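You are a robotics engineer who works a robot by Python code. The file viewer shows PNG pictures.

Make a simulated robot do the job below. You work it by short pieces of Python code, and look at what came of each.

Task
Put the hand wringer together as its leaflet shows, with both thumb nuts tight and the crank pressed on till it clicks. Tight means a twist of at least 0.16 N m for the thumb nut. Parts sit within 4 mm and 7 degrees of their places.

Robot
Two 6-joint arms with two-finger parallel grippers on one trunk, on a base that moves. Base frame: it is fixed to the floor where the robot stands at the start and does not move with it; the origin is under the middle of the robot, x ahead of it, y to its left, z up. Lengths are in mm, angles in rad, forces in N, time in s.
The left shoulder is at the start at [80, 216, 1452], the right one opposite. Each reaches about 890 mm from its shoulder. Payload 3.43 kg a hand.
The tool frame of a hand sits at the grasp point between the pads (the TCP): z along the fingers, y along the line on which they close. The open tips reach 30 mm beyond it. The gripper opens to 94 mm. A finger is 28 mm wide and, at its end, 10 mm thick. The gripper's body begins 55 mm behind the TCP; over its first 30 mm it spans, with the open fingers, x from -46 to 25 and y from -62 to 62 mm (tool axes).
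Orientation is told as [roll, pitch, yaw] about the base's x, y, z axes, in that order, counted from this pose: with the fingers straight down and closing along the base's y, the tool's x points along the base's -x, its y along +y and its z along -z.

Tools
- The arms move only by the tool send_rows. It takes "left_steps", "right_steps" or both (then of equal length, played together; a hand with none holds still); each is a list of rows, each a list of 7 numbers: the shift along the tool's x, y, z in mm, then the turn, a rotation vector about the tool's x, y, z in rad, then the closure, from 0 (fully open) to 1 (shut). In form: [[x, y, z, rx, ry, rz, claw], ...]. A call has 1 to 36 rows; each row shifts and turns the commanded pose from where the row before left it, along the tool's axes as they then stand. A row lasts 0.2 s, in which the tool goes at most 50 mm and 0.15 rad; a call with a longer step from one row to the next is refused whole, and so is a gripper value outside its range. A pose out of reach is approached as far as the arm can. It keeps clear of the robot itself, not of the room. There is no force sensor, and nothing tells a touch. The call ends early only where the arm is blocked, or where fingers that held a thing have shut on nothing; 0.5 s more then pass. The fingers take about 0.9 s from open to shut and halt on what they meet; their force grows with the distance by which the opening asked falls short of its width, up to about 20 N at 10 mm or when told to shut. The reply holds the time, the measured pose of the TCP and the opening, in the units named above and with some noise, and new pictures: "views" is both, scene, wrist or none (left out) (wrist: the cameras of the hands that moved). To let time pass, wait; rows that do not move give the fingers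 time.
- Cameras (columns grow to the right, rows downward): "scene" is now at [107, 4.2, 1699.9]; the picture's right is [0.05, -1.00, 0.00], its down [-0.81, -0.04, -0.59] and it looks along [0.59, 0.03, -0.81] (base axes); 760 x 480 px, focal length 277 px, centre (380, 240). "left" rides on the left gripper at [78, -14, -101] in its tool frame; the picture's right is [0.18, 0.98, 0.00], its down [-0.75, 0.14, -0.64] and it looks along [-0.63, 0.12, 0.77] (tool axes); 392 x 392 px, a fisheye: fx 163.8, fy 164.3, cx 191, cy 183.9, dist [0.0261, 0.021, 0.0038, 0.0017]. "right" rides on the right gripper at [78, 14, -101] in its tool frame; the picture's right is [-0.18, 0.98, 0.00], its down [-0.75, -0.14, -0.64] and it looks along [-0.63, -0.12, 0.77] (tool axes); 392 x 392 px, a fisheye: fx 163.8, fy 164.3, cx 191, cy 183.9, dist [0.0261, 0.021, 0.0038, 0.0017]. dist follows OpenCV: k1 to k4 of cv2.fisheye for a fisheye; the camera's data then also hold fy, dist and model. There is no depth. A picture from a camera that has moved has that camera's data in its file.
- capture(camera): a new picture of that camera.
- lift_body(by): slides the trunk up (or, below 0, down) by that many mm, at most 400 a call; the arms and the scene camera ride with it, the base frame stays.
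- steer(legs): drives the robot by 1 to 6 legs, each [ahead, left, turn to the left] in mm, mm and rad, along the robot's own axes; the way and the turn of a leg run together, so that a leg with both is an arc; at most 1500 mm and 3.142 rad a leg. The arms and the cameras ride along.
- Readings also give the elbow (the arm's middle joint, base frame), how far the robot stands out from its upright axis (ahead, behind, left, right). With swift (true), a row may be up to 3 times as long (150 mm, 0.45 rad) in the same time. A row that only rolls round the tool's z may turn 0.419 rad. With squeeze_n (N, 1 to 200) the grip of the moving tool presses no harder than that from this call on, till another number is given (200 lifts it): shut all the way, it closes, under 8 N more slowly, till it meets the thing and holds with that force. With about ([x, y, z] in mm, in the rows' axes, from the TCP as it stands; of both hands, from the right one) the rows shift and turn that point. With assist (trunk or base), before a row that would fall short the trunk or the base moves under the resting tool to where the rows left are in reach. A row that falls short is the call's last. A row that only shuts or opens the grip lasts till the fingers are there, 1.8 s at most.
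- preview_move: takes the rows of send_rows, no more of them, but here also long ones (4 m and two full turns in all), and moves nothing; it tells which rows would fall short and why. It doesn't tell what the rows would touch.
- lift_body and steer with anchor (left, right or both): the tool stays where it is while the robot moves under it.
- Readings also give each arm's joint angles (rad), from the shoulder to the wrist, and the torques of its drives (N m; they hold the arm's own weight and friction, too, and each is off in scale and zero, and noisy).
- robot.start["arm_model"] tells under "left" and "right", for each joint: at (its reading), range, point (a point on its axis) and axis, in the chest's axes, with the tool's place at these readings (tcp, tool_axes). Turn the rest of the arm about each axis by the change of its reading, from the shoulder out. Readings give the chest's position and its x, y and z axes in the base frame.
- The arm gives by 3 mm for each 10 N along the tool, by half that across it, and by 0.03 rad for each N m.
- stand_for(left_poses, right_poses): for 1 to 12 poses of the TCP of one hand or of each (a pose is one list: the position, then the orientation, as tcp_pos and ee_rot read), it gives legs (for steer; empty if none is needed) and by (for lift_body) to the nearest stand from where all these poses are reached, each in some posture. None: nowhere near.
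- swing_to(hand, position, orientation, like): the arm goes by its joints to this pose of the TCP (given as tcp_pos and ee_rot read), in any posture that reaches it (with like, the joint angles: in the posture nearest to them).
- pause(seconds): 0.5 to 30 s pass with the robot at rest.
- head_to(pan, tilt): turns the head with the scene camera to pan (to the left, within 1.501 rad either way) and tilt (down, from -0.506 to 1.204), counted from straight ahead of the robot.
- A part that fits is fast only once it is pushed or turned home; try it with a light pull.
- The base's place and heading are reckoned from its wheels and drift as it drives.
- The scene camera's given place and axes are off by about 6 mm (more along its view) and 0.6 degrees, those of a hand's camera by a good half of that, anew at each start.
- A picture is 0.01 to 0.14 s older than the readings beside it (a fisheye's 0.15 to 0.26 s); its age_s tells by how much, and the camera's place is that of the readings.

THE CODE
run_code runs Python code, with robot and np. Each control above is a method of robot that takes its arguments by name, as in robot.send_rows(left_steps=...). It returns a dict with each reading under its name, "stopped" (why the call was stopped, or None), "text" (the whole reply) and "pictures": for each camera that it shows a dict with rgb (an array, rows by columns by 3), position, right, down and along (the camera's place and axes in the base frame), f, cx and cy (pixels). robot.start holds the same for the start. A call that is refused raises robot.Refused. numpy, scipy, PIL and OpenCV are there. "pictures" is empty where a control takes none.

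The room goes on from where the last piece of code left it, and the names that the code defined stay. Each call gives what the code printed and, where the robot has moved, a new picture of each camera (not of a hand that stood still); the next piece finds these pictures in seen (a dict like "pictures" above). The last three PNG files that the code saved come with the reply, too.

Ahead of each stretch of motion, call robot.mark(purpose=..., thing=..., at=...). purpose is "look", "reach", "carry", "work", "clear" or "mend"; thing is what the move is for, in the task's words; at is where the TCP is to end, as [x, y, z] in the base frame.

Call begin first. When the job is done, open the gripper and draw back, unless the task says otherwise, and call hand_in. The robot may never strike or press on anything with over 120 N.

Request:
begin()

```text
The code runs in /workdir/runs/start0.
clock: 0.0
left_tcp_pos: [519.7, 390.6, 999.6]
left_ee_rot: [-0.001, -0.001, -0.001]
left_opening: 94.0
left_joint angles: [0.379, 0.363, 0.0, 1.574, 0.0, -1.937, -0.379]
left_joint torques: [-0.8, 12.09, -0.76, 5.43, 0.04, -0.15, -0.11]
left_elbow: [232.3, 275.4, 1124.6]
right_tcp_pos: [494.7, -92.1, 999.5]
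right_ee_rot: [0.001, -0.001, -0.001]
right_opening: 93.9
right_joint angles: [-0.286, 0.253, 0.0, 1.735, 0.0, -1.988, 0.286]
right_joint torques: [0.86, 13.75, -1.74, 6.76, 0.01, 0.14, -0.02]
right_elbow: [201.4, -180.5, 1110.0]
trunk travel left (down, up): [-783.0, 57.0]
robot x, y, heading: [0.5, -0.1, -0.002]
stands out: [569.0, 332.0, 453.0, 304.0]
chest position: [1.5, 0.9, 1451.0]
chest axes: [[1.0, 0.0, -0.0002], [0.0, 1.0, -0.0001], [0.0002, 0.0001, 1.0]]
head pan, tilt: [0.052, 0.939]
at 0 s; pictures: scene, right, left
```

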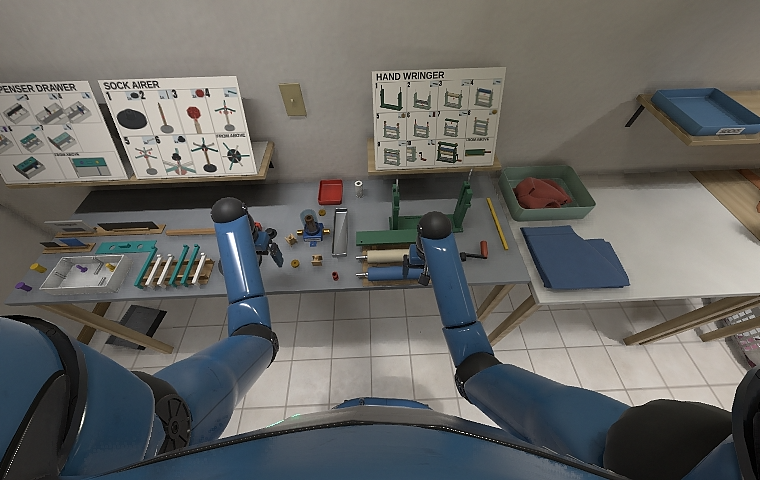

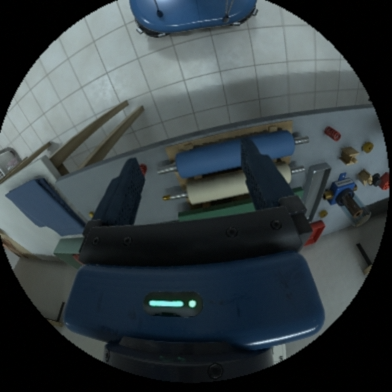

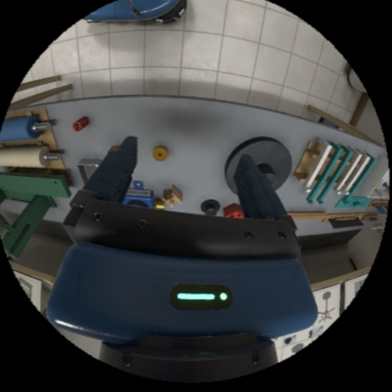

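```python
from PIL import Image
import cv2
S=robot.start
print(S.keys())
print(S['arm_model'])
def crop(p,box,s,name):
    im=Image.fromarray(p['rgb'] if isinstance(p,dict) else p).crop(box)
    im=im.resize((int(im.width*s),int(im.height*s)),Image.BICUBIC); im.save(name)
p=S['pictures']['scene']
print({k:v for k,v in p.items() if k!='rgb'})
crop(p,(365,60,515,180),8,'a.png')
crop(p,(260,160,520,300),5,'b.png')
```

```text
dict_keys(['stopped', 'text', 'clock', 'left_tcp_pos', 'left_ee_rot', 'left_opening', 'left_joint angles', 'left_joint torques', 'left_elbow', 'right_tcp_pos', 'right_ee_rot', 'right_opening', 'right_joint angles', 'right_joint torques', 'right_elbow', 'trunk travel left (down, up)', 'robot x, y, heading', 'stands out', 'chest position', 'chest axes', 'head pan, tilt', 'pictures', 'arm_model'])
{'left': {'at': [0.37874, 0.3625, 0.0, 1.57411, 0.0, -1.93662, -0.37874], 'range': [[-1.8675, 1.8675], [-1.15192, 2.16421], [0.0, 0.0], [0.03491, 2.56563], [-2.86234, 2.86234], [-2.00713, 2.00713], [-3.00197, 3.00197]], 'point': [[79.6, 215.5, 102.1], [79.7, 215.5, 0.2], [115.5, 229.8, -101.4], [231.3, 275.9, -325.5], [331.8, 315.8, -323.7], [519.1, 390.4, -246.4], [519.1, 390.4, -316.4]], 'axis': [[-0.0002, -0.0001, 1.0], [0.3697, -0.9291, 0.0], [0.0, 0.0, 0.0], [0.3697, -0.9291, 0.0], [-0.8676, -0.3452, -0.3579], [0.3697, -0.9291, 0.0], [-0.0002, -0.0001, 1.0]], 'slides': [False, False, False, False, False, False, False], 'tcp': [519.2, 390.4, -451.4], 'tool_axes': [[-1.0, 0.0, -0.0002], [0.0, 1.0, 0.0001], [0.0002, 0.0001, -1.0]]}, 'right': {'at': [-0.28554, 0.25377, 0.0, 1.73416, 0.0, -1.98793, 0.28554], 'range': [[-1.8675, 1.8675], [-1.15192, 2.16421], [0.0, 0.0], [0.03491, 2.56563], [-2.86234, 2.86234], [-2.00713, 2.00713], [-3.00197, 3.00197]], 'point':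 [[79.6, -215.7, 102.1], [79.7, -215.7, 0.2], [105.9, -208.0, -105.0], [201.4, -180.0, -341.3], [304.9, -149.6, -333.9], [494.3, -94.0, -246.4], [494.4, -94.0, -316.4]], 'axis': [[0.0002, 0.0001, -1.0], [0.2817, -0.9595, 0.0], [0.0, 0.0, 0.0], [0.2817, -0.9595, 0.0], [0.8771, 0.2575, 0.4053], [0.2817, -0.9595, 0.0001], [0.0002, 0.0, -1.0]], 'slides': [False, False, False, False, False, False, False], 'tcp': [494.4, -94.0, -451.4], 'tool_axes': [[-1.0, 0.0, -0.0002], [0.0, 1.0, 0.0], [0.0002, 0.0, -1.0]]}}
{'position': array([ 107. ,    4.2, 1699.9]), 'right': array([ 5.320e-02, -9.986e-01,  1.000e-04]), 'down': array([-0.8064, -0.043 , -0.5898]), 'along': array([ 0.5889,  0.0313, -0.8076]), 'f': 276.8, 'cx': 380.0, 'cy': 240.0, 'age_s': 0.131}
at 0 s; pictures: a.png, b.png
```

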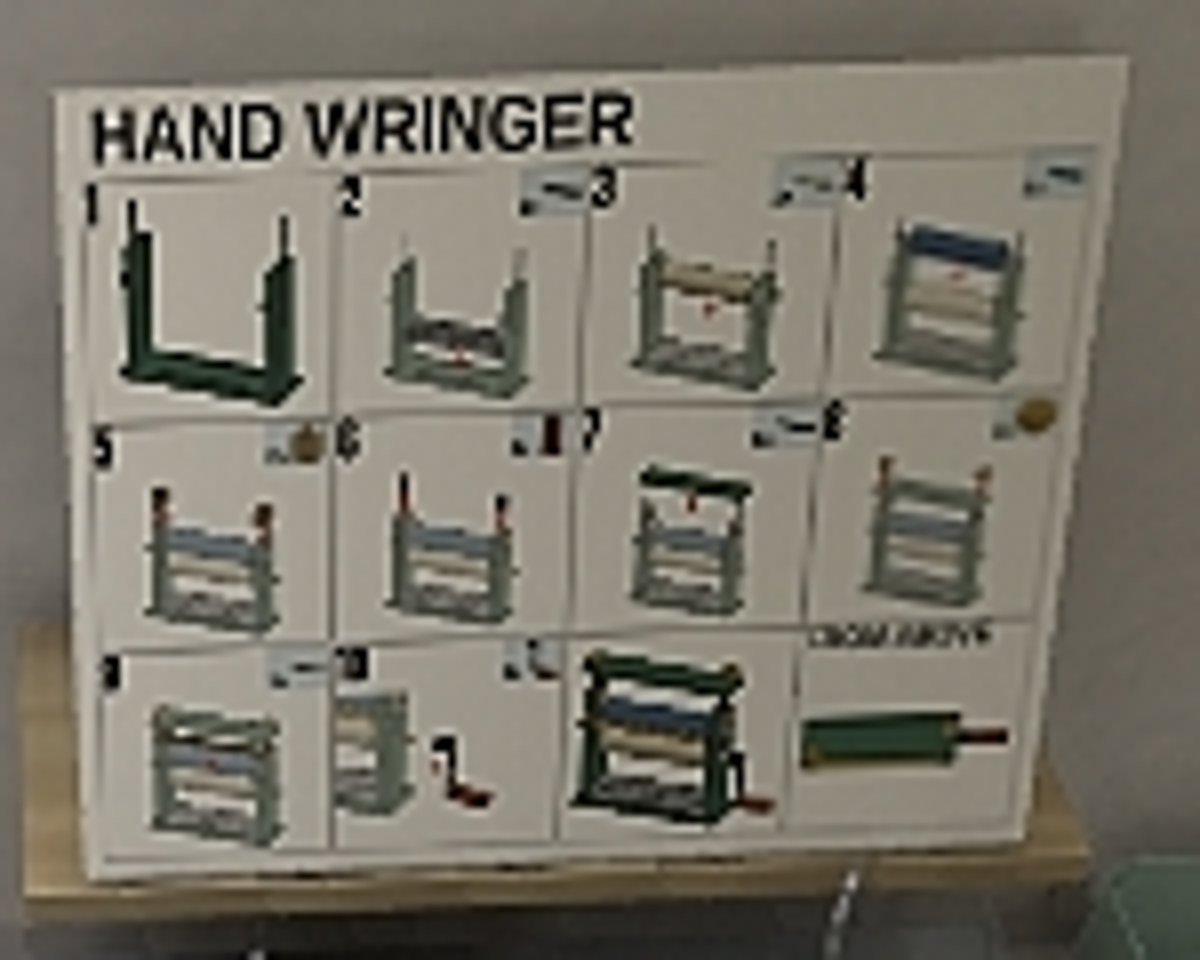

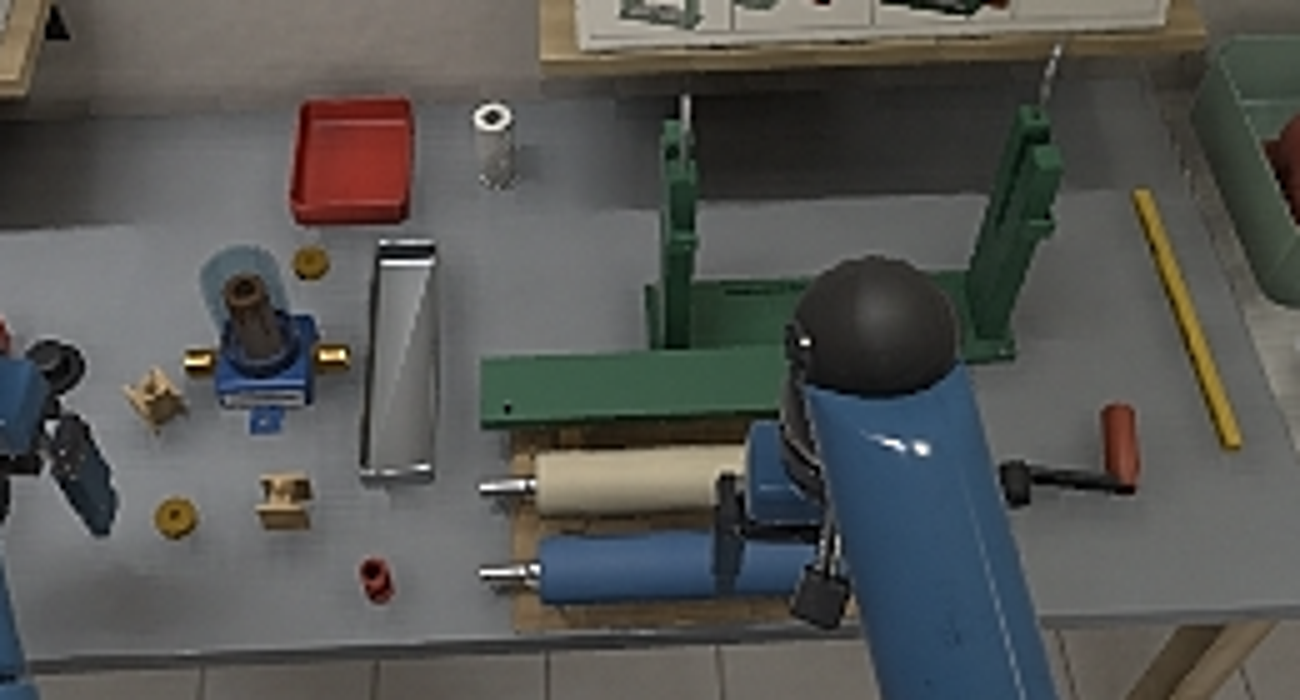

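```python
from scipy.spatial.transform import Rotation as Rot
for c in ['left','right']:
    print({k:v for k,v in S['pictures'][c].items() if k!='rgb'})
def ray(p,u,v):
    if 'dist' in p and p.get('dist') is not None:
        K=np.array([[p['f'],0,p['cx']],[0,p.get('fy',p['f']),p['cy']],[0,0,1.]])
        x=(u-p['cx'])/p['f']; y=(v-p['cy'])/p.get('fy',p['f'])
        td=np.hypot(x,y); t=td; k=p['dist']
        for i in range(30):
            f=t*(1+k[0]*t**2+k[1]*t**4+k[2]*t**6+k[3]*t**8)-td
            t-=f/(1+3*k[0]*t**2+5*k[1]*t**4+7*k[2]*t**6+9*k[3]*t**8)
        s=np.sin(t)/max(td,1e-9); d=np.array([x*s,y*s,np.cos(t)])
    else:
        d=np.array([(u-p['cx'])/p['f'],(v-p['cy'])/p['f'],1.]); d/=np.linalg.norm(d)
    return np.array(p['position'],float), d[0]*np.array(p['right'])+d[1]*np.array(p['down'])+d[2]*np.array(p['along'])
def proj(p,X):
    X=np.asarray(X,float)-p['position']
    x=X@p['right'];y=X@p['down'];z=X@p['along']
    if p.get('dist') is not None:
        r=np.hypot(x,y);t=np.arctan2(r,z);k=p['dist']
        td=t*(1+k[0]*t**2+k[1]*t**4+k[2]*t**6+k[3]*t**8)
        s=td/np.maximum(r,1e-9)
        return np.stack([p['cx']+p['f']*x*s,p['cy']+p.get('fy',p['f'])*y*s],-1)
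    return np.stack([p['cx']+p['f']*x/z,p['cy']+p['f']*y/z],-1)
def onz(p,u,v,z):
    o,d=ray(p,u,v); return o+d*(z-o[2])/d[2]
def tri(obs):
    A=np.zeros((3,3));b=np.zeros(3);R=[]
    for p,u,v in obs:
        o,d=ray(p,u,v);M=np.eye(3)-np.outer(d,d);A+=M;b+=M@o;R.append((o,M))
    X=np.linalg.solve(A,b)
    return X.round(1),[round(float(np.linalg.norm(M@(X-o))),1) for o,M in R]
def avg(cam,n=8):
    ps=[robot.capture(camera=cam)['pictures'][cam] for i in range(n)]
    p=dict(ps[-1]); p['rgb']=np.mean([q['rgb'] for q in ps],0).round().astype(np.uint8)
    for k in ['position','right','down','along']: p[k]=np.mean([q[k] for q in ps],0)
    return p
P0={c:avg(c) for c in ['scene','left','right']}
crop(P0['left'],(0,60,392,280),4,'a.png')
crop(P0['right'],(0,80,392,280),4,'b.png')
crop(P0['scene'],(0,170,300,310),5,'c.png')
print(tri([(P0['scene'],335,275),(P0['left'],81,124),(P0['right'],333,134)]))
print(tri([(P0['scene'],295,263),(P0['left'],160,153),(P0['right'],367,147)]))
print(robot.capture(camera='scene')['text'])
```

```text
{'position': array([ 440.5,  377. , 1101.2]), 'right': array([-0.1852,  0.9827,  0.0014]), 'down': array([0.7538, 0.1412, 0.6417]), 'along': array([ 0.6303,  0.1199, -0.767 ]), 'f': 163.8, 'cx': 191.0, 'cy': 183.9, 'fy': 164.3, 'dist': array([0.0261, 0.021 , 0.0038, 0.0017]), 'model': 'fisheye', 'age_s': 0.195}
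{'position': array([ 417. ,  -79.7, 1100.7]), 'right': array([ 1.839e-01,  9.829e-01, -7.000e-04]), 'down': array([ 0.7539, -0.1406,  0.6418]), 'along': array([ 0.6308, -0.1185, -0.7669]), 'f': 163.8, 'cx': 191.0, 'cy': 183.9, 'fy': 164.3, 'dist': array([0.0261, 0.021 , 0.0038, 0.0017]), 'model': 'fisheye', 'age_s': 0.215}
(array([557.7, 189.6, 843.1]), [12.7, 7.3, 5.6])
(array([606.5, 344.9, 830.9]), [12.1, 7.1, 5.1])
taken
at 0 s; pictures: a.png, b.png, c.png
```

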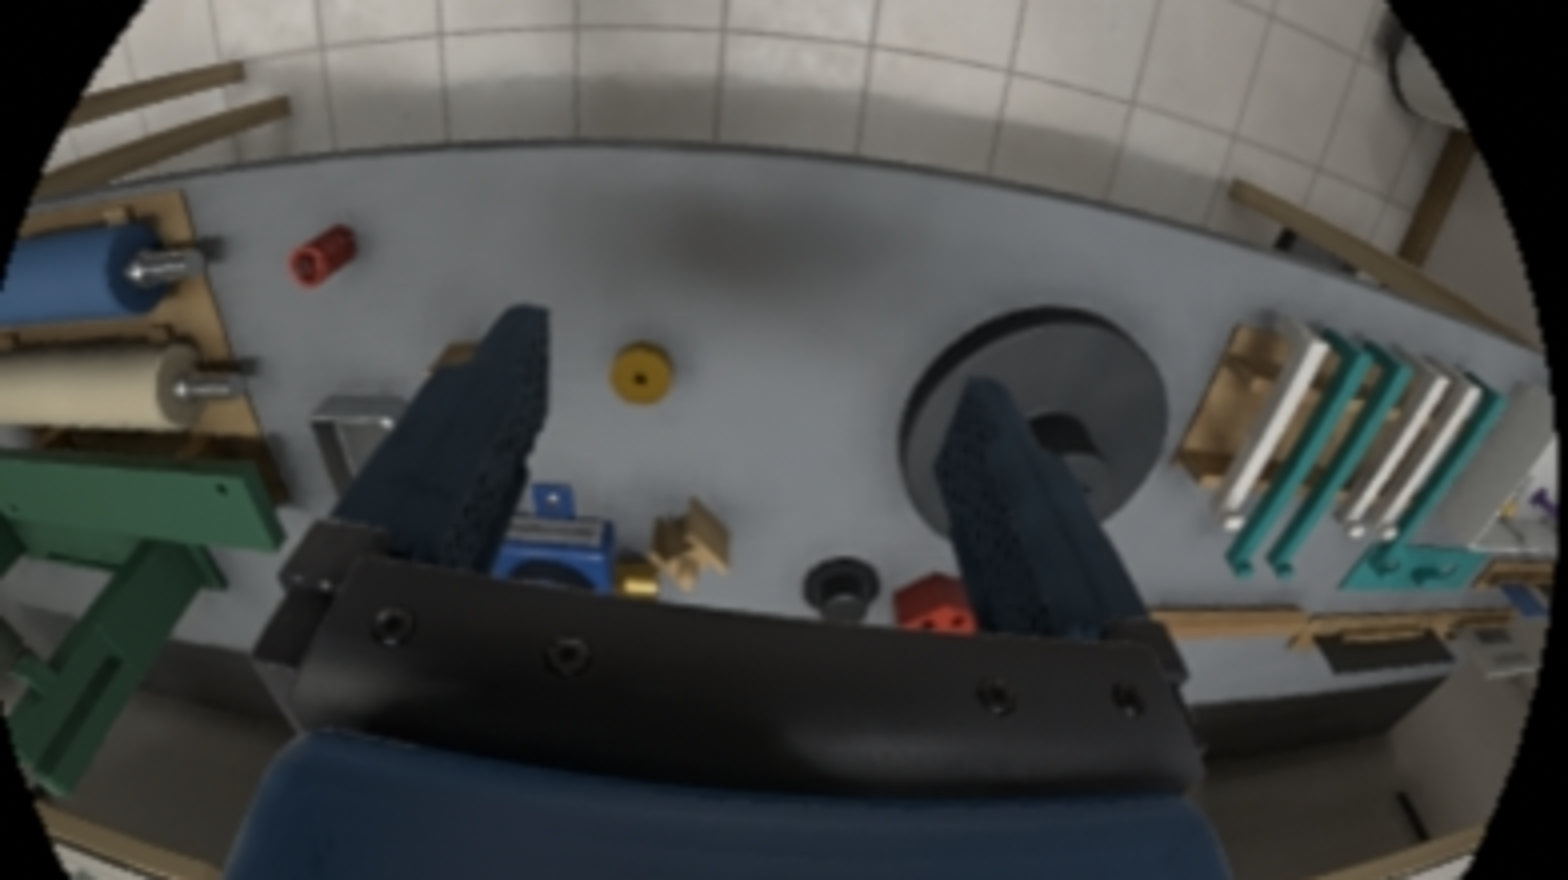

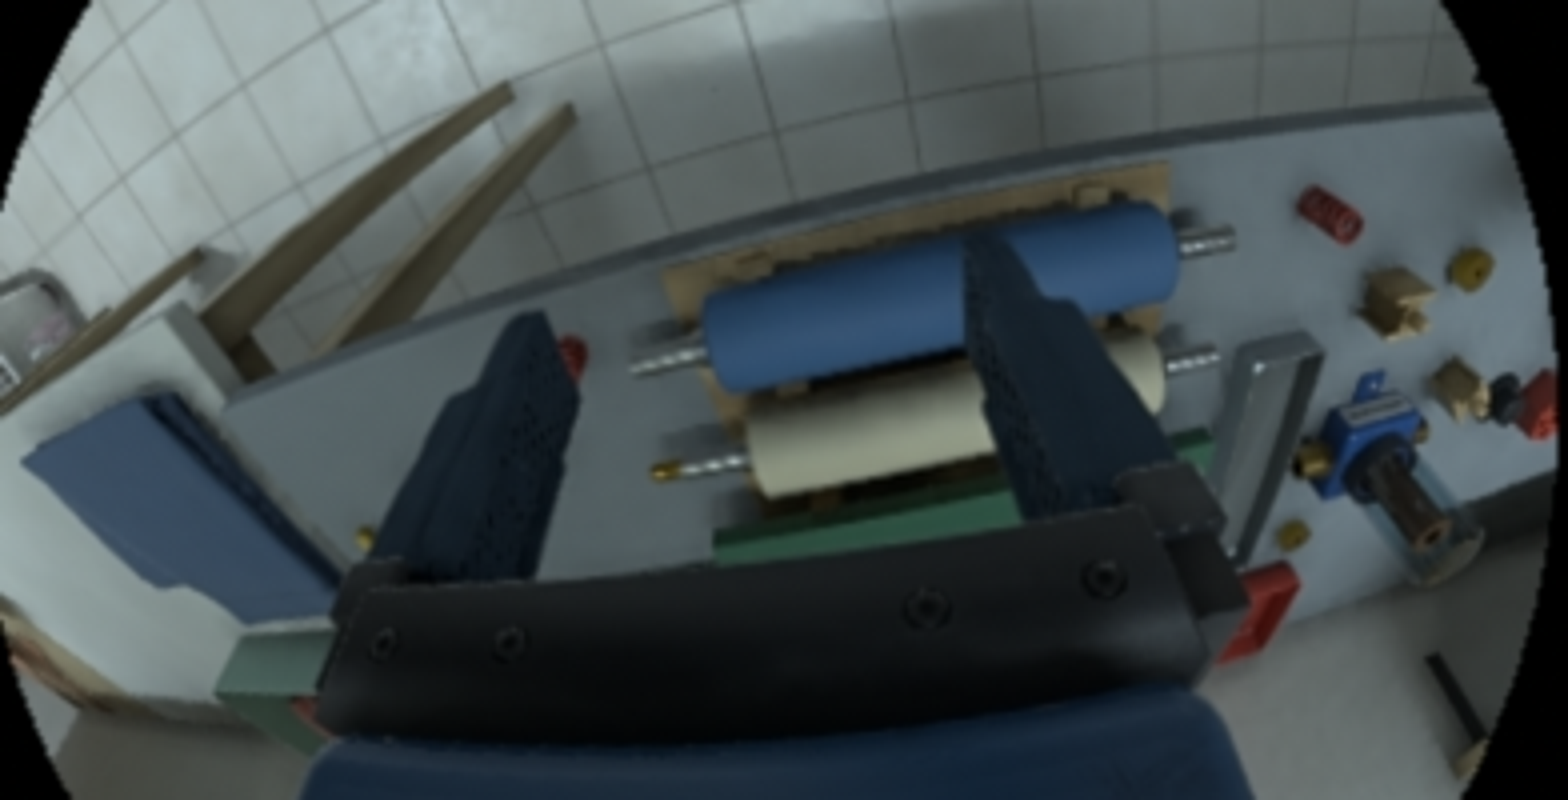

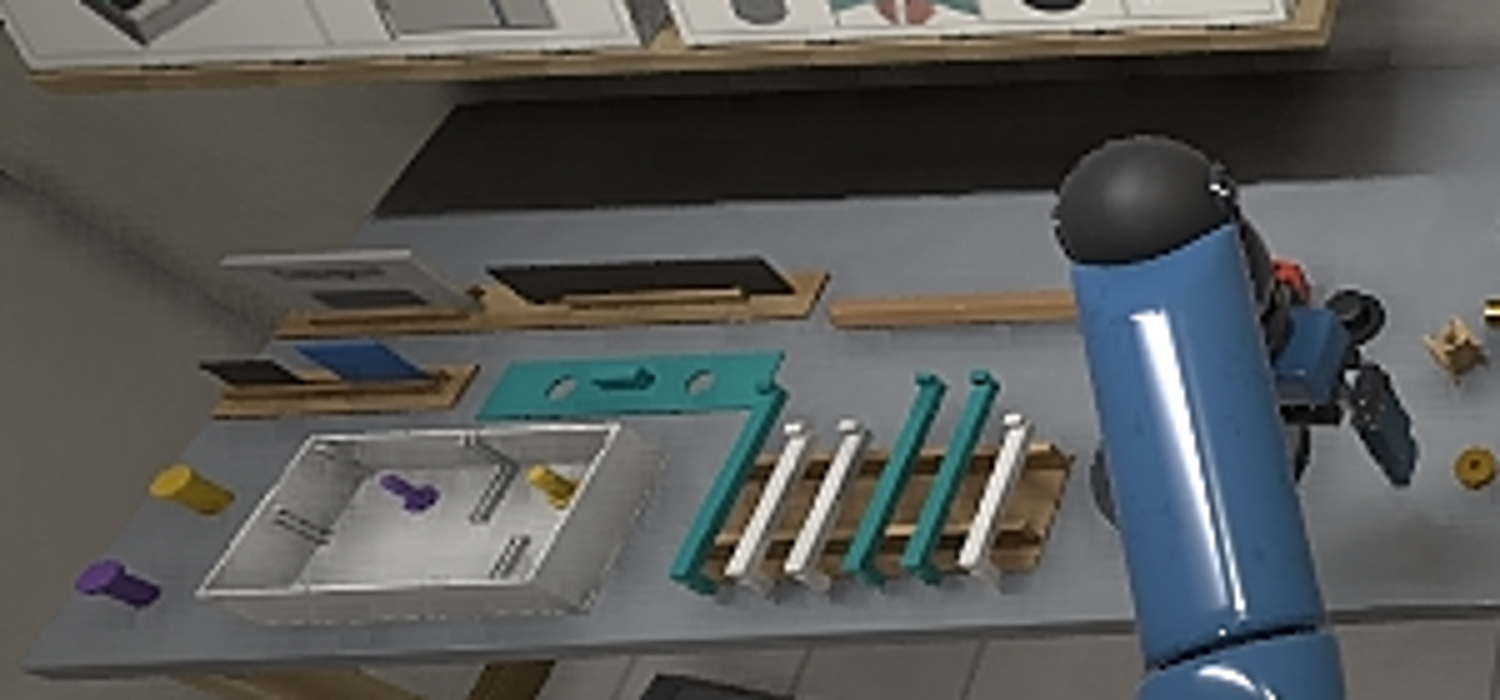

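```python
p=P0['scene']
def crop(p,box,s,name,gain=1.0,grid=0):
    a=p['rgb'] if isinstance(p,dict) else p
    if gain!=1: a=(255*(a/255.)**(1/gain)).astype(np.uint8)
    im=Image.fromarray(a).crop(box)
    im=im.resize((int(im.width*s),int(im.height*s)),Image.LANCZOS)
    if grid:
        from PIL import ImageDraw
        d=ImageDraw.Draw(im)
        for u in range((box[0]//grid+1)*grid,box[2],grid):
            x=(u-box[0]+.5)*s; d.line([(x,0),(x,8)],fill=(255,255,0)); d.text((x+2,8),str(u),fill=(255,255,0))
        for v in range((box[1]//grid+1)*grid,box[3],grid):
            y=(v-box[1]+.5)*s; d.line([(0,y),(8,y)],fill=(255,255,0)); d.text((10,y-5),str(v),fill=(255,255,0))
    if name: im.save(name)
    return im
crop(p,(368,64,510,175),10,'a.png')
for n,(u,v) in dict(frL=(390,217),frR=(463,231),tray1=(340,256),tray2=(341,211),rod1=(488,198),rod2=(507,249),crank=(463,257),edge=(340,290),back=(340,180)).items(): print(n,onz(p,u,v,825).round())
```

```text
frL [866.   3. 825.]
frR [ 807. -292.  825.]
tray1 [663. 184. 825.]
tray2 [888. 211. 825.]
rod1 [ 999. -424.  825.]
rod2 [ 728. -449.  825.]
crank [ 683. -277.  825.]
edge [524. 165. 825.]
back [1080.  242.  825.]
at 0 s; pictures: a.png
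```

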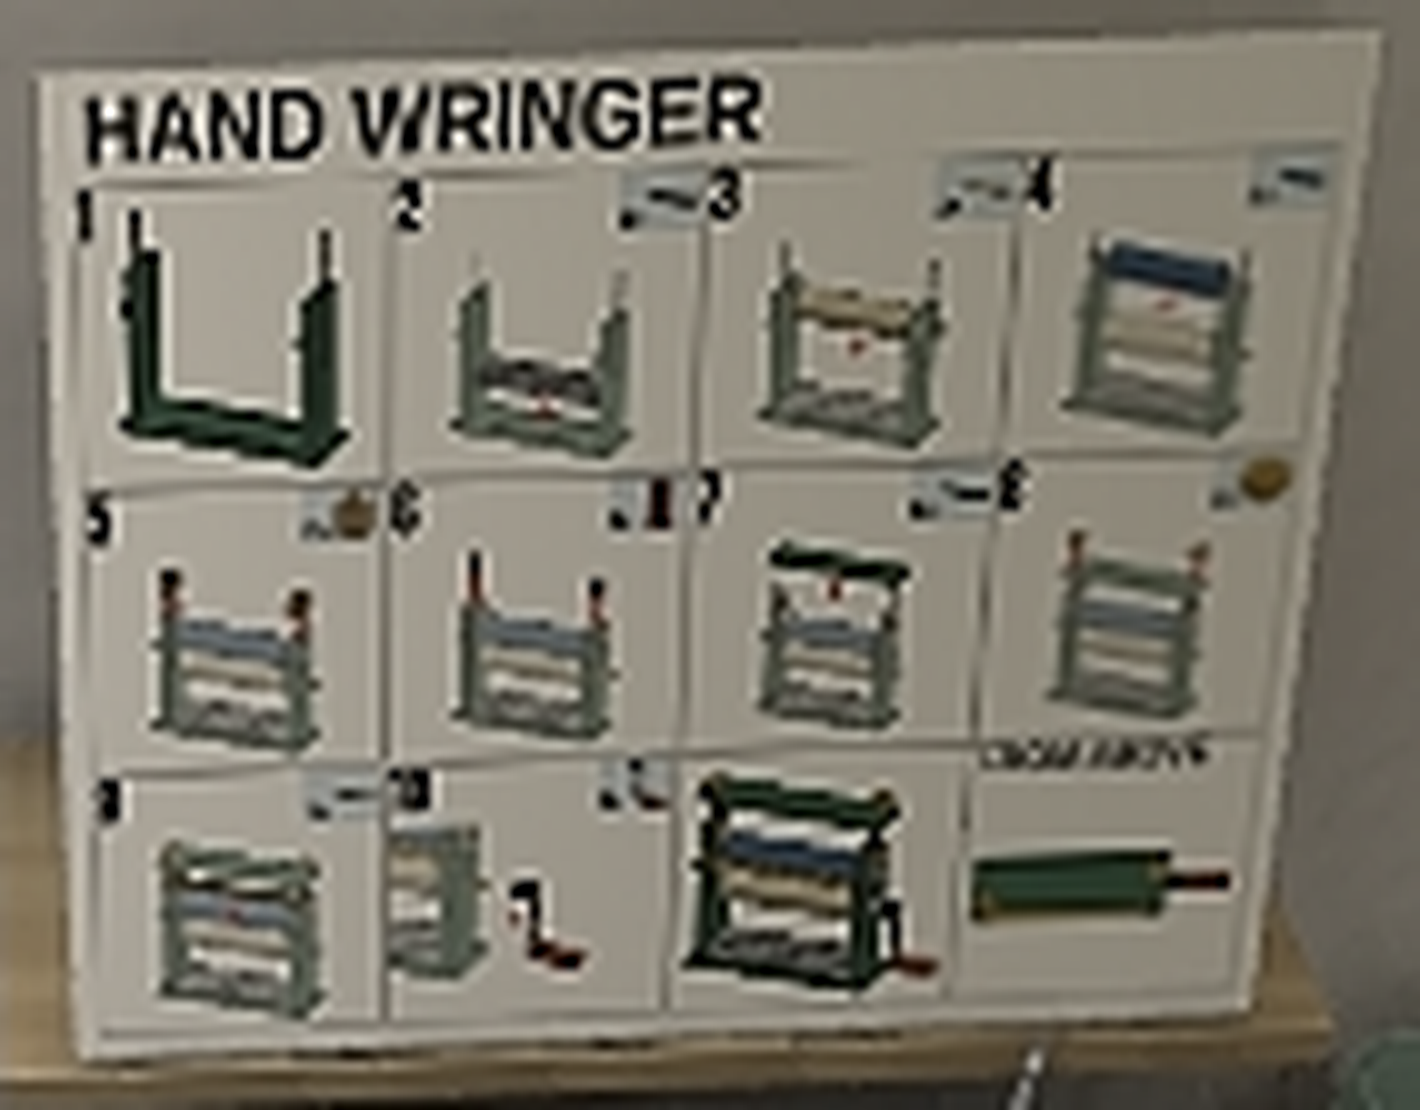

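```python
def atxy(p,u,v,xy):
    o,d=ray(p,u,v); t=((np.array(xy)-o[:2])@d[:2])/(d[:2]@d[:2]); return (o+t*d).round()
p=P0['scene']
b=onz(p,457.5,228.5,838);print(b, atxy(p,468.5,191,b[:2]+[10,0]), atxy(p,471,169,b[:2]+[45,0]))
b=onz(p,395,229,838);print(b, atxy(p,396,194,b[:2]+[10,0]), atxy(p,396.5,179,b[:2]+[10,0]))
print('filter top',tri([(p,308.5,218),(P0['right'],358,213)]))
print('bar corner',tri([(p,356,243),(P0['left'],63,178)]))
AM=S['arm_model']
def fk(hand,q):
    m=AM[hand];R=np.eye(3);t=np.zeros(3);pts=[]
    for i in range(7):
        a=np.array(m['axis'][i]);pt=np.array(m['point'][i]);pts.append(R@pt+t)
        if not a.any(): continue
        Ri=Rot.from_rotvec(a/np.linalg.norm(a)*(q[i]-m['at'][i])).as_matrix()
        t=R@(pt-Ri@pt)+t;R=R@Ri
    return R@np.array(m['tcp'])+t, R@np.array(m['tool_axes']).T, pts
R0=np.diag([-1.,1,-1])
def RPY(r,p,y): return Rot.from_euler('xyz',[r,p,y]).as_matrix()@R0
def toRPY(R): return Rot.from_matrix(R@R0.T).as_euler('xyz')
# vertical tool band
for z in [850,900,1000,1050,1100,1130,1160,1190]:
  out=[]
  for cz in [1250,1350,1451,1508]:
    rs=[]
    for q2 in np.arange(-.6,1.7,.01):
        u=Rot.from_euler('z',q2-.3625).apply([163.1,-325.7,0])
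        dz=z+205-cz-u[1]; L=319.7
        if abs(dz)>L: continue
        a=np.arcsin(dz/L); s=a-np.arctan2(79.1,309.8)+1.9366
        if s<=2.007 and .035<s-q2<2.56: rs.append(u[0]+L*np.cos(a))
    out.append((round(min(rs)),round(max(rs))) if rs else None)
  print(z,out)
```

```text
[ 808.45534176 -267.12311064  838.        ] [ 820. -263. 1030.] [ 856. -259. 1095.]
[792.67782621 -18.99859983 838.        ] [ 803.  -14. 1020.] [ 803.  -13. 1087.]
filter top (array([748.2, 303.7, 926.1]), [7.7, 7.7])
bar corner (array([688.2, 122.6, 860.6]), [10.1, 10.1])
850 [(519, 656), (145, 617), (136, 558), (117, 512)]
900 [(573, 668), (137, 639), (145, 590), (135, 553)]
1000 [(638, 682), (573, 668), (137, 638), (145, 613)]
1050 [(656, 684), (613, 677), (516, 655), (139, 635)]
1100 [(666, 682), (638, 682), (573, 668), (507, 653)]
1130 [(668, 679), (650, 684), (599, 674), (544, 662)]
1160 [(668, 674), (659, 684), (619, 679), (575, 669)]
1190 [(666, 668), (664, 682), (634, 682), (601, 675)]
at 0 s; pictures: none, as the robot has not moved
```

```python
from scipy.spatial.transform import Slerp
import pickle
CMD={'left':[np.array([519.7,390.6,1000.]),RPY(0,0,0),0.],'right':[np.array([495.,-93,1000.]),RPY(0,0,0),0.]}
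LAST=S
def pose(hand,r=None):
    r=r or LAST
    return np.array(r[hand+'_tcp_pos']),RPY(*r[hand+'_ee_rot'])
def show(r,hands=('left','right')):
    global LAST; LAST=r
    print('t',r['clock'],'stopped',r['stopped'],'chest',r['chest position'])
    for h in hands:
        print(h,r[h+'_tcp_pos'],r[h+'_ee_rot'],'open',r[h+'_opening'],'| cmd',CMD[h][0].round(1),toRPY(CMD[h][1]).round(3))
        print('   q',r[h+'_joint angles'],'tq',r[h+'_joint torques'])
def sync(h):
    CMD[h][0],CMD[h][1]=pose(h)
def plan(hand,wps,v=40,w=0.13,blend=25,n=None,start=None):
    """wps: list of (pos,R or None,claw or None). smooth path with rounded corners"""
    p0,Rc,c0=start or CMD[hand]
    P=[np.array(p0,float)];Rs=[Rc];C=[c0]
    for wp in wps:
        wp=list(wp)+[None]*(3-len(wp))
        P.append(P[-1] if wp[0] is None else np.array(wp[0],float));Rs.append(Rs[-1] if wp[1] is None else wp[1]);C.append(C[-1] if wp[2] is None else wp[2])
    P=np.array(P);RR=Rot.from_matrix(np.array(Rs))
    d=[max(np.linalg.norm(P[i+1]-P[i])/v,(RR[i].inv()*RR[i+1]).magnitude()/w,1e-3) for i in range(len(P)-1)]
    T=np.r_[0,np.cumsum(d)];sl=Slerp(T,RR)
    N=n or int(np.ceil(T[-1]+(1.5 if T[-1]>.5 else 0)))
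    wt=np.minimum(1,np.minimum(np.arange(N)+1,N-np.arange(N))/2.5)
    s=np.cumsum(wt)/wt.sum()*T[-1]
    out=[]
    for x in s:
        h=min(blend/v,x,T[-1]-x); xs=np.clip(np.linspace(x-h,x+h,11),0,T[-1])
        out.append((np.array([np.interp(xs,T,P[:,k]).mean() for k in range(3)]),sl(xs).mean().as_matrix(),float(np.interp(x,T,C))))
    return out
def torows(hand,path,start=None):
    p,R,c=start or CMD[hand];rows=[]
    for p1,R1,c1 in path:
        rows.append([float(x) for x in np.r_[R.T@(p1-p),Rot.from_matrix(R.T@R1).as_rotvec(),min(1,max(0,c1))]]);p,R=p1,R1
    return rows
def run(paths,quiet=False,**kw):
    global LAST
    N=max(len(x) for x in paths.values())
    paths={h:list(x)+[x[-1]]*(N-len(x)) for h,x in paths.items()}
    for i in range(0,N,36):
        a={h+'_steps':torows(h,x[i:i+36]) for h,x in paths.items()}
        r=robot.send_rows(**a,**kw);LAST=r
        for h,x in paths.items(): CMD[h]=list(x[i:i+36][-1])
        if r['stopped']:
            print(r['text']);break
    if not quiet: show(r,paths.keys())
    return r
def go(hand,wps,v=40,w=0.13,blend=25,n=None,**kw): return run({hand:plan(hand,wps,v,w,blend,n)},**kw)
def pv(hand,wps,v=40,w=0.13,blend=25):
    path=plan(hand,wps,v,w,blend)
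    if len(path)>36: path=plan(hand,wps,v,w,blend,n=36)
    print(robot.preview_move(**{hand+'_steps':torows(hand,path)})['text'])
def grip(hand,c,**kw): return run({hand:[(CMD[hand][0],CMD[hand][1],c)]},**kw)
def op(mm): return 1-mm/94.
PIC={'s0':P0['scene'],'l0':P0['left'],'r0':P0['right']}
for k,c in zip(['s0','l0','r0'],['scene','left','right']): PIC[k]['cam']=c;PIC[k]['stand']=0;PIC[k]['rd']={a:b for a,b in S.items() if a!='pictures'}
STAND=0
def snap(name,n=5):
    cam={'s':'scene','l':'left','r':'right'}[name[0]]
    p=avg(cam,n);p['cam']=cam;p['stand']=STAND;p['rd']={a:b for a,b in LAST.items() if a!='pictures'};p['cmd']={h:list(CMD[h]) for h in CMD};PIC[name]=p;return p
pv('right',[([495,107,1000],)])
robot.mark(purpose='reach',thing='drip tray',at=[710,197,1000])
r=go('right',[([495,107,1000],)]);print(r['text'])
snap('s1');snap('r1')
```

```text
every row is in reach
t 1.9 stopped None chest [1.5, 0.9, 1451.0]
right [496.8, 107.1, 1000.4] [-0.001, 0.001, -0.001] open 93.9 | cmd [ 495.  107. 1000.] [0. 0. 0.]
   q [-0.66, 0.518, 0.0, 1.33, -0.002, -1.85, 0.66] tq [1.25, 17.67, -1.87, 7.23, 0.15, 0.18, -0.09]
clock: 1.9
left_tcp_pos: [519.9, 390.7, 999.3]
left_ee_rot: [-0.001, -0.001, -0.001]
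left_opening: 94.0
left_joint angles: [0.379, 0.363, 0.0, 1.573, 0.0, -1.936, -0.379]
left_joint torques: [-0.46, 11.73, -0.3, 5.58, 0.06, -0.13, -0.09]
left_elbow: [232.3, 275.4, 1124.6]
right_tcp_pos: [496.8, 107.1, 1000.4]
right_ee_rot: [-0.001, 0.001, -0.001]
right_opening: 93.9
right_joint angles: [-0.66, 0.518, 0.0, 1.33, -0.002, -1.85, 0.66]
right_joint torques: [1.25, 17.67, -1.87, 7.23, 0.15, 0.18, -0.09]
right_elbow: [247.1, -86.9, 1155.7]
right joints allow a turn about the tool's z of: [2.269, -3.665]
trunk travel left (down, up): [-783.0, 57.0]
robot x, y, heading: [0.5, -0.1, -0.002]
stands out: [569.0, 332.0, 453.0, 314.0]
chest position: [1.5, 0.9, 1451.0]
chest axes: [[1.0, 0.0, -0.0002], [0.0, 1.0, -0.0001], [0.0002, 0.0001, 1.0]]
head pan, tilt: [0.052, 0.939]
at 2 s; pictures: scene, right
```

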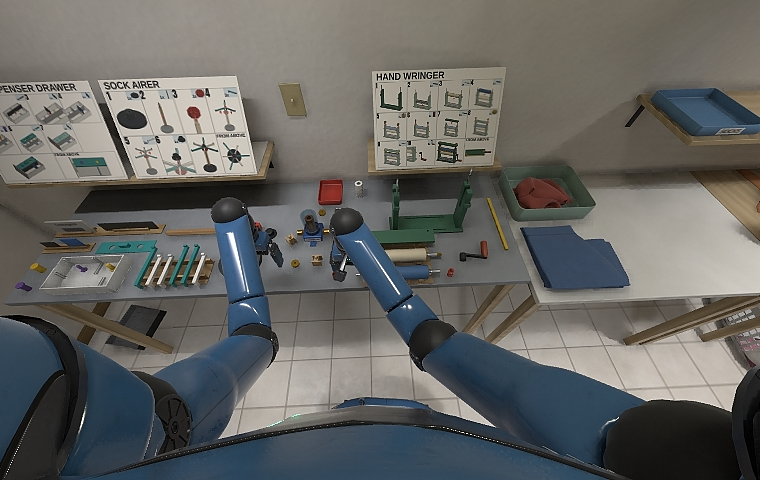

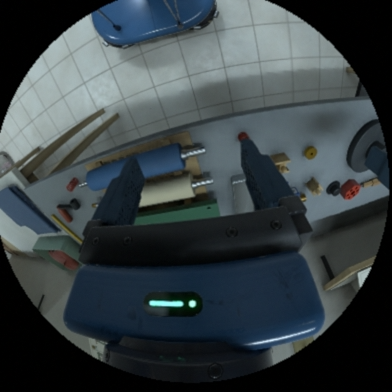

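```python
r=robot.steer(legs=[[215,90,0]]);print(r['text']);LAST=r
STAND=1
sync('left');sync('right')
snap('s2');snap('r2');snap('l2')
crop(PIC['s2'],(380,0,620,200),6,'a.png')
crop(PIC['s2'],(380,190,580,370),7,'b.png',gain=1.3,grid=10)
crop(PIC['s1'],(370,160,520,290),8,'c.png',gain=1.3,grid=10)
```

```text
clock: 4.6
left_tcp_pos: [728.4, 487.5, 999.7]
left_ee_rot: [0.001, -0.001, 0.009]
left_opening: 94.0
left_joint angles: [0.379, 0.363, 0.0, 1.573, 0.0, -1.937, -0.379]
left_joint torques: [-1.09, 11.61, -1.06, 5.9, -0.03, -0.01, -0.05]
left_elbow: [443.8, 370.0, 1125.3]
right_tcp_pos: [707.5, 202.7, 1003.2]
right_ee_rot: [-0.001, 0.0, 0.009]
right_opening: 93.9
right_joint angles: [-0.658, 0.515, 0.0, 1.337, 0.0, -1.852, 0.658]
right_joint torques: [1.08, 17.8, -1.9, 7.3, 0.02, 0.2, 0.0]
right_elbow: [460.2, 11.3, 1153.8]
trunk travel left (down, up): [-783.0, 57.0]
robot x, y, heading: [212.0, 92.2, 0.01]
stands out: [568.0, 397.0, 452.0, 374.0]
chest position: [213.2, 92.1, 1451.3]
chest axes: [[0.9999, 0.0102, 0.0005], [-0.0102, 0.9999, 0.0008], [-0.0005, -0.0008, 1.0]]
head pan, tilt: [0.052, 0.939]
at 5 s; pictures: scene, right, left, a.png, b.png, c.png
```

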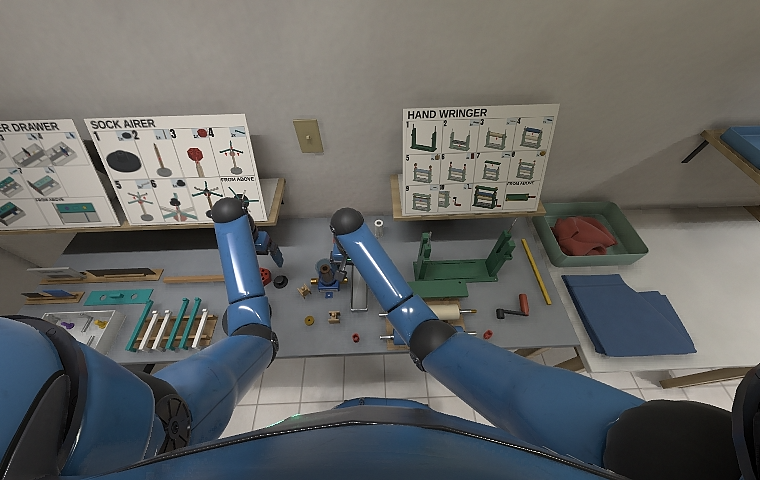

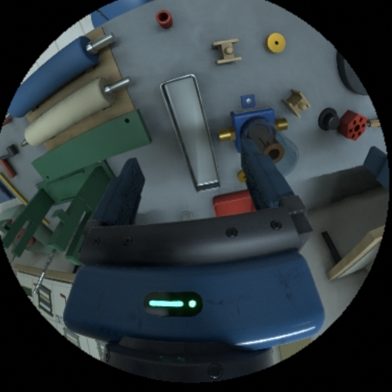

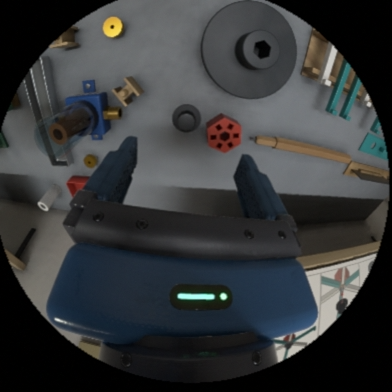

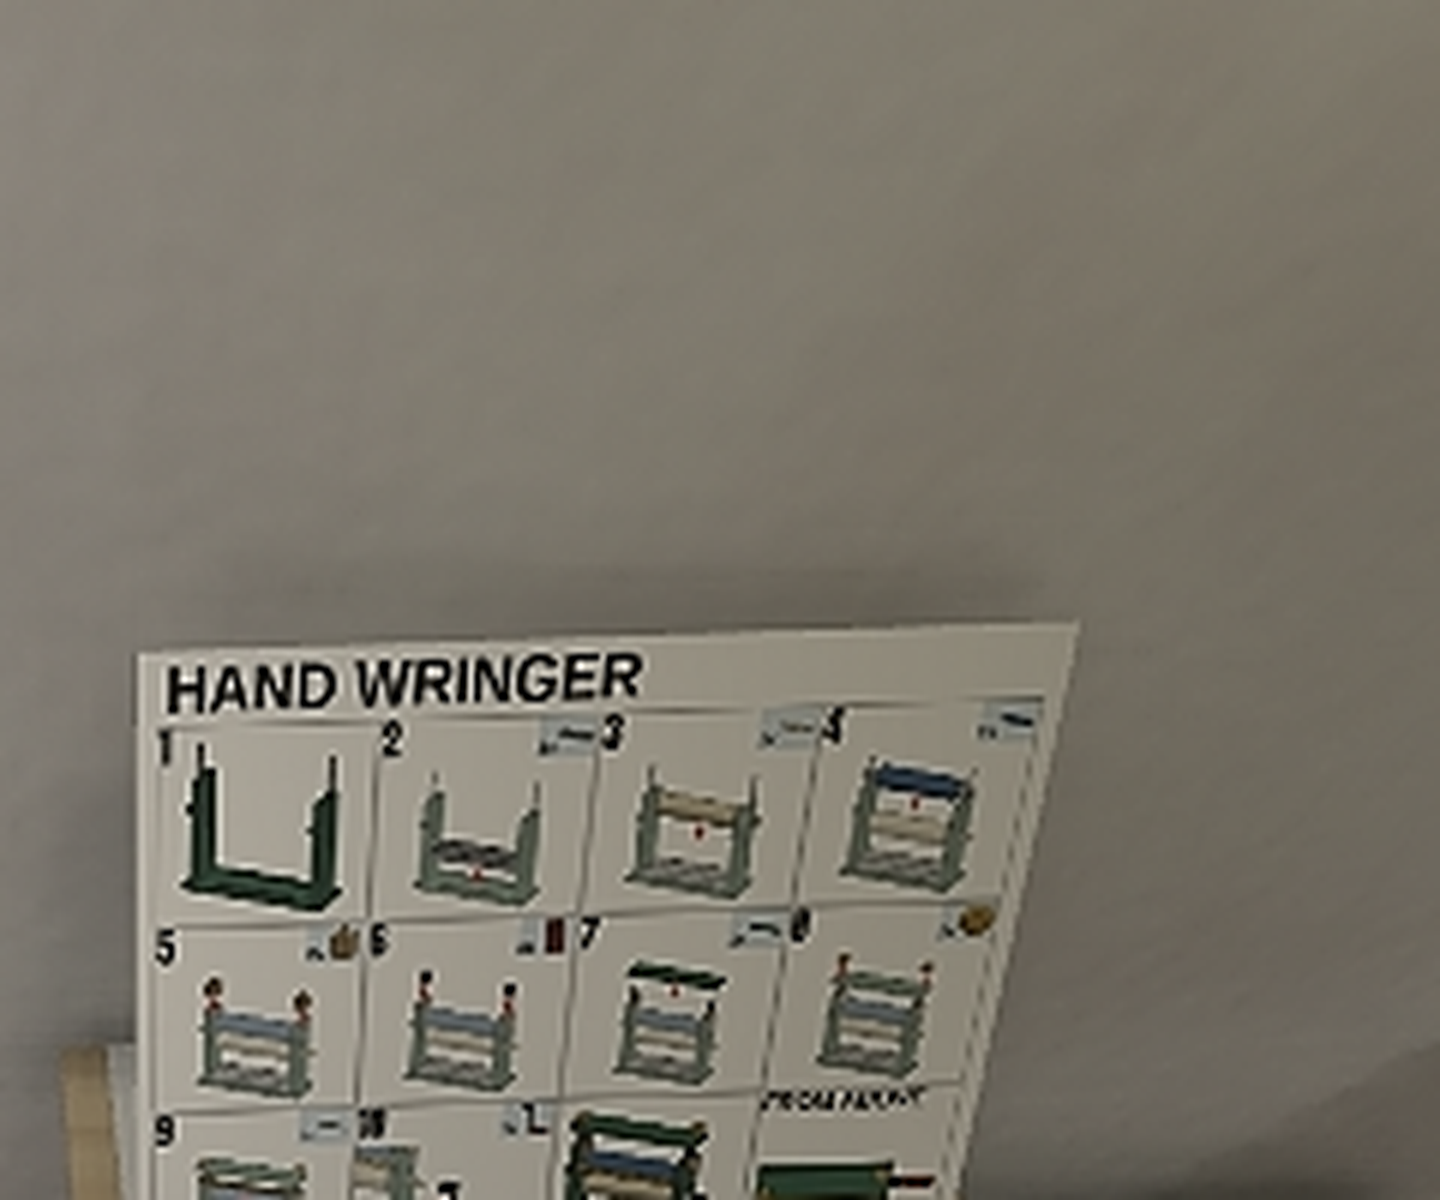

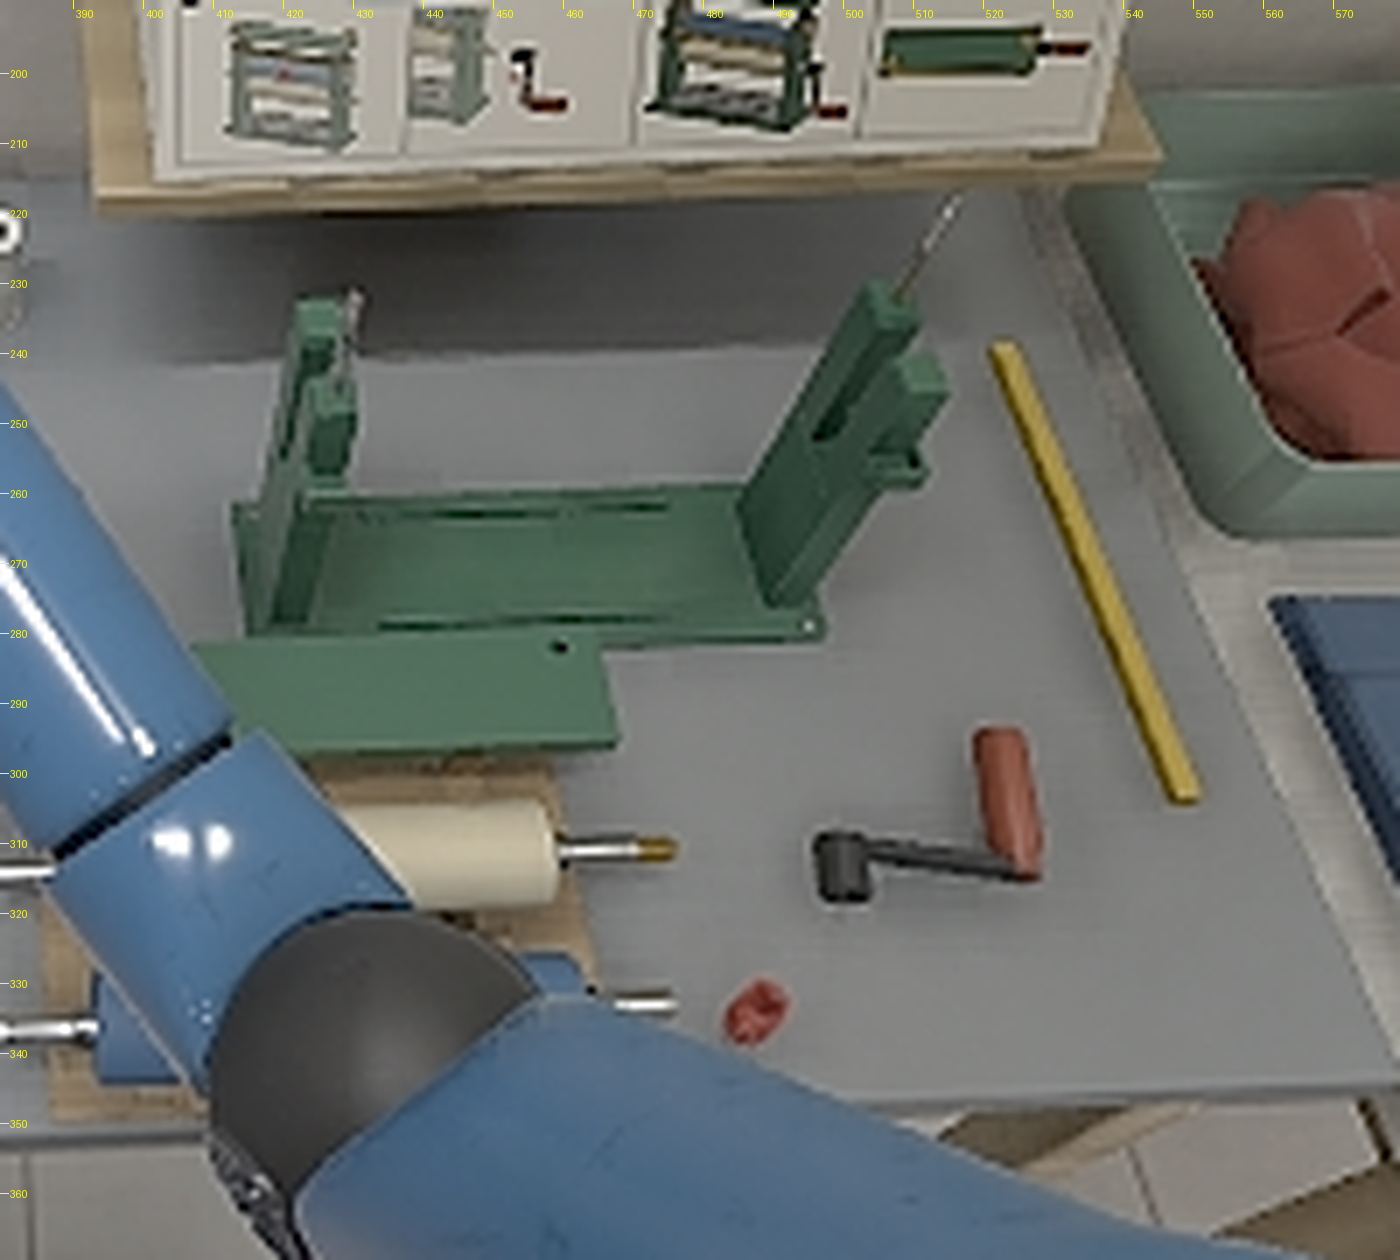

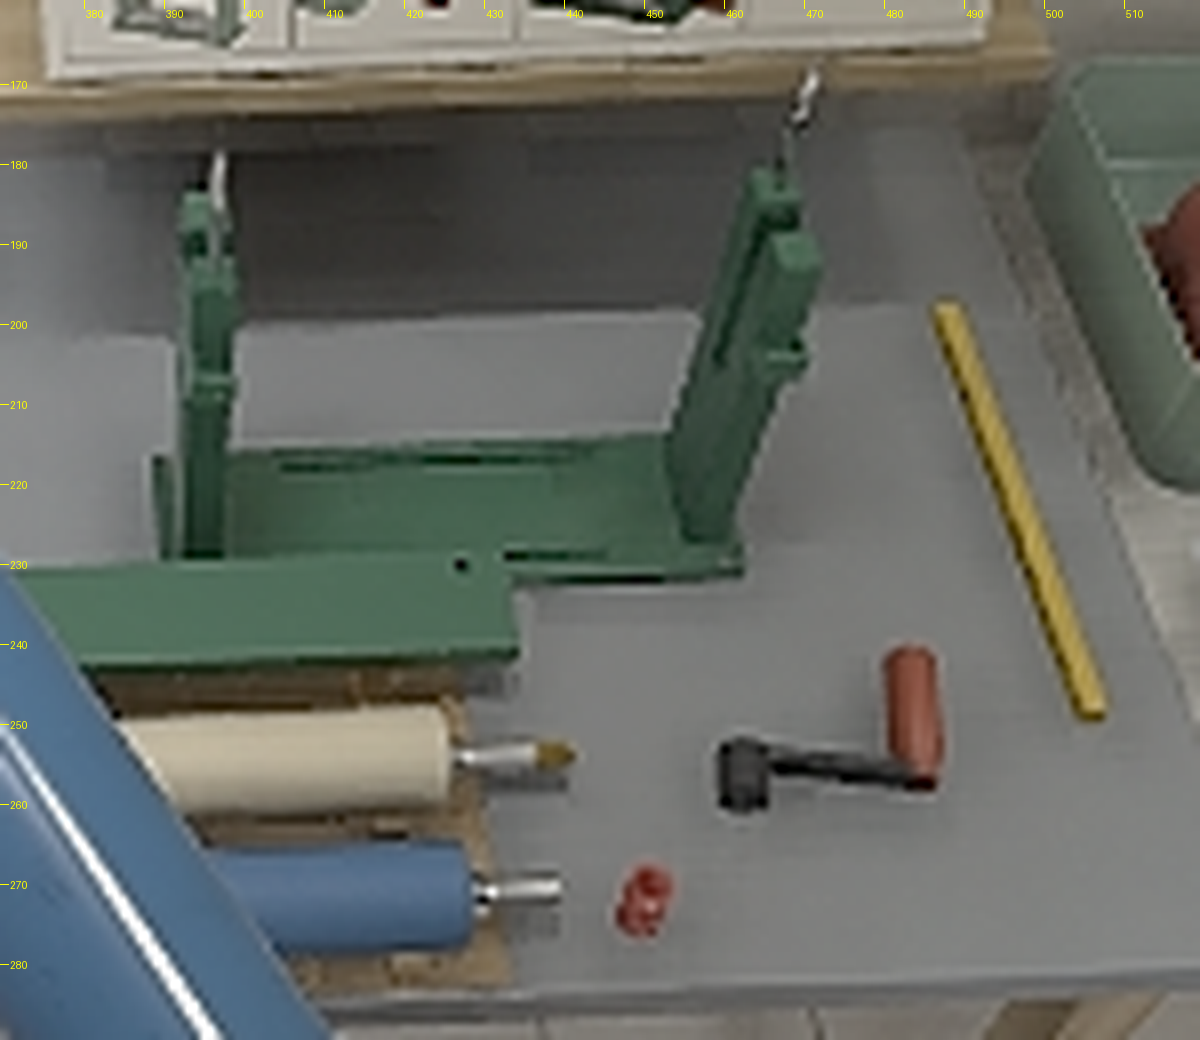

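```python
crop(PIC['r2'],(130,0,330,200),6,'a.png',gain=1.4,grid=10)
crop(PIC['r2'],(0,20,170,300),5,'b.png',gain=1.5,grid=10)
crop(PIC['l2'],(0,0,200,220),6,'c.png',gain=1.4,grid=10)
```

```text
at 5 s; pictures: a.png, b.png, c.png
```

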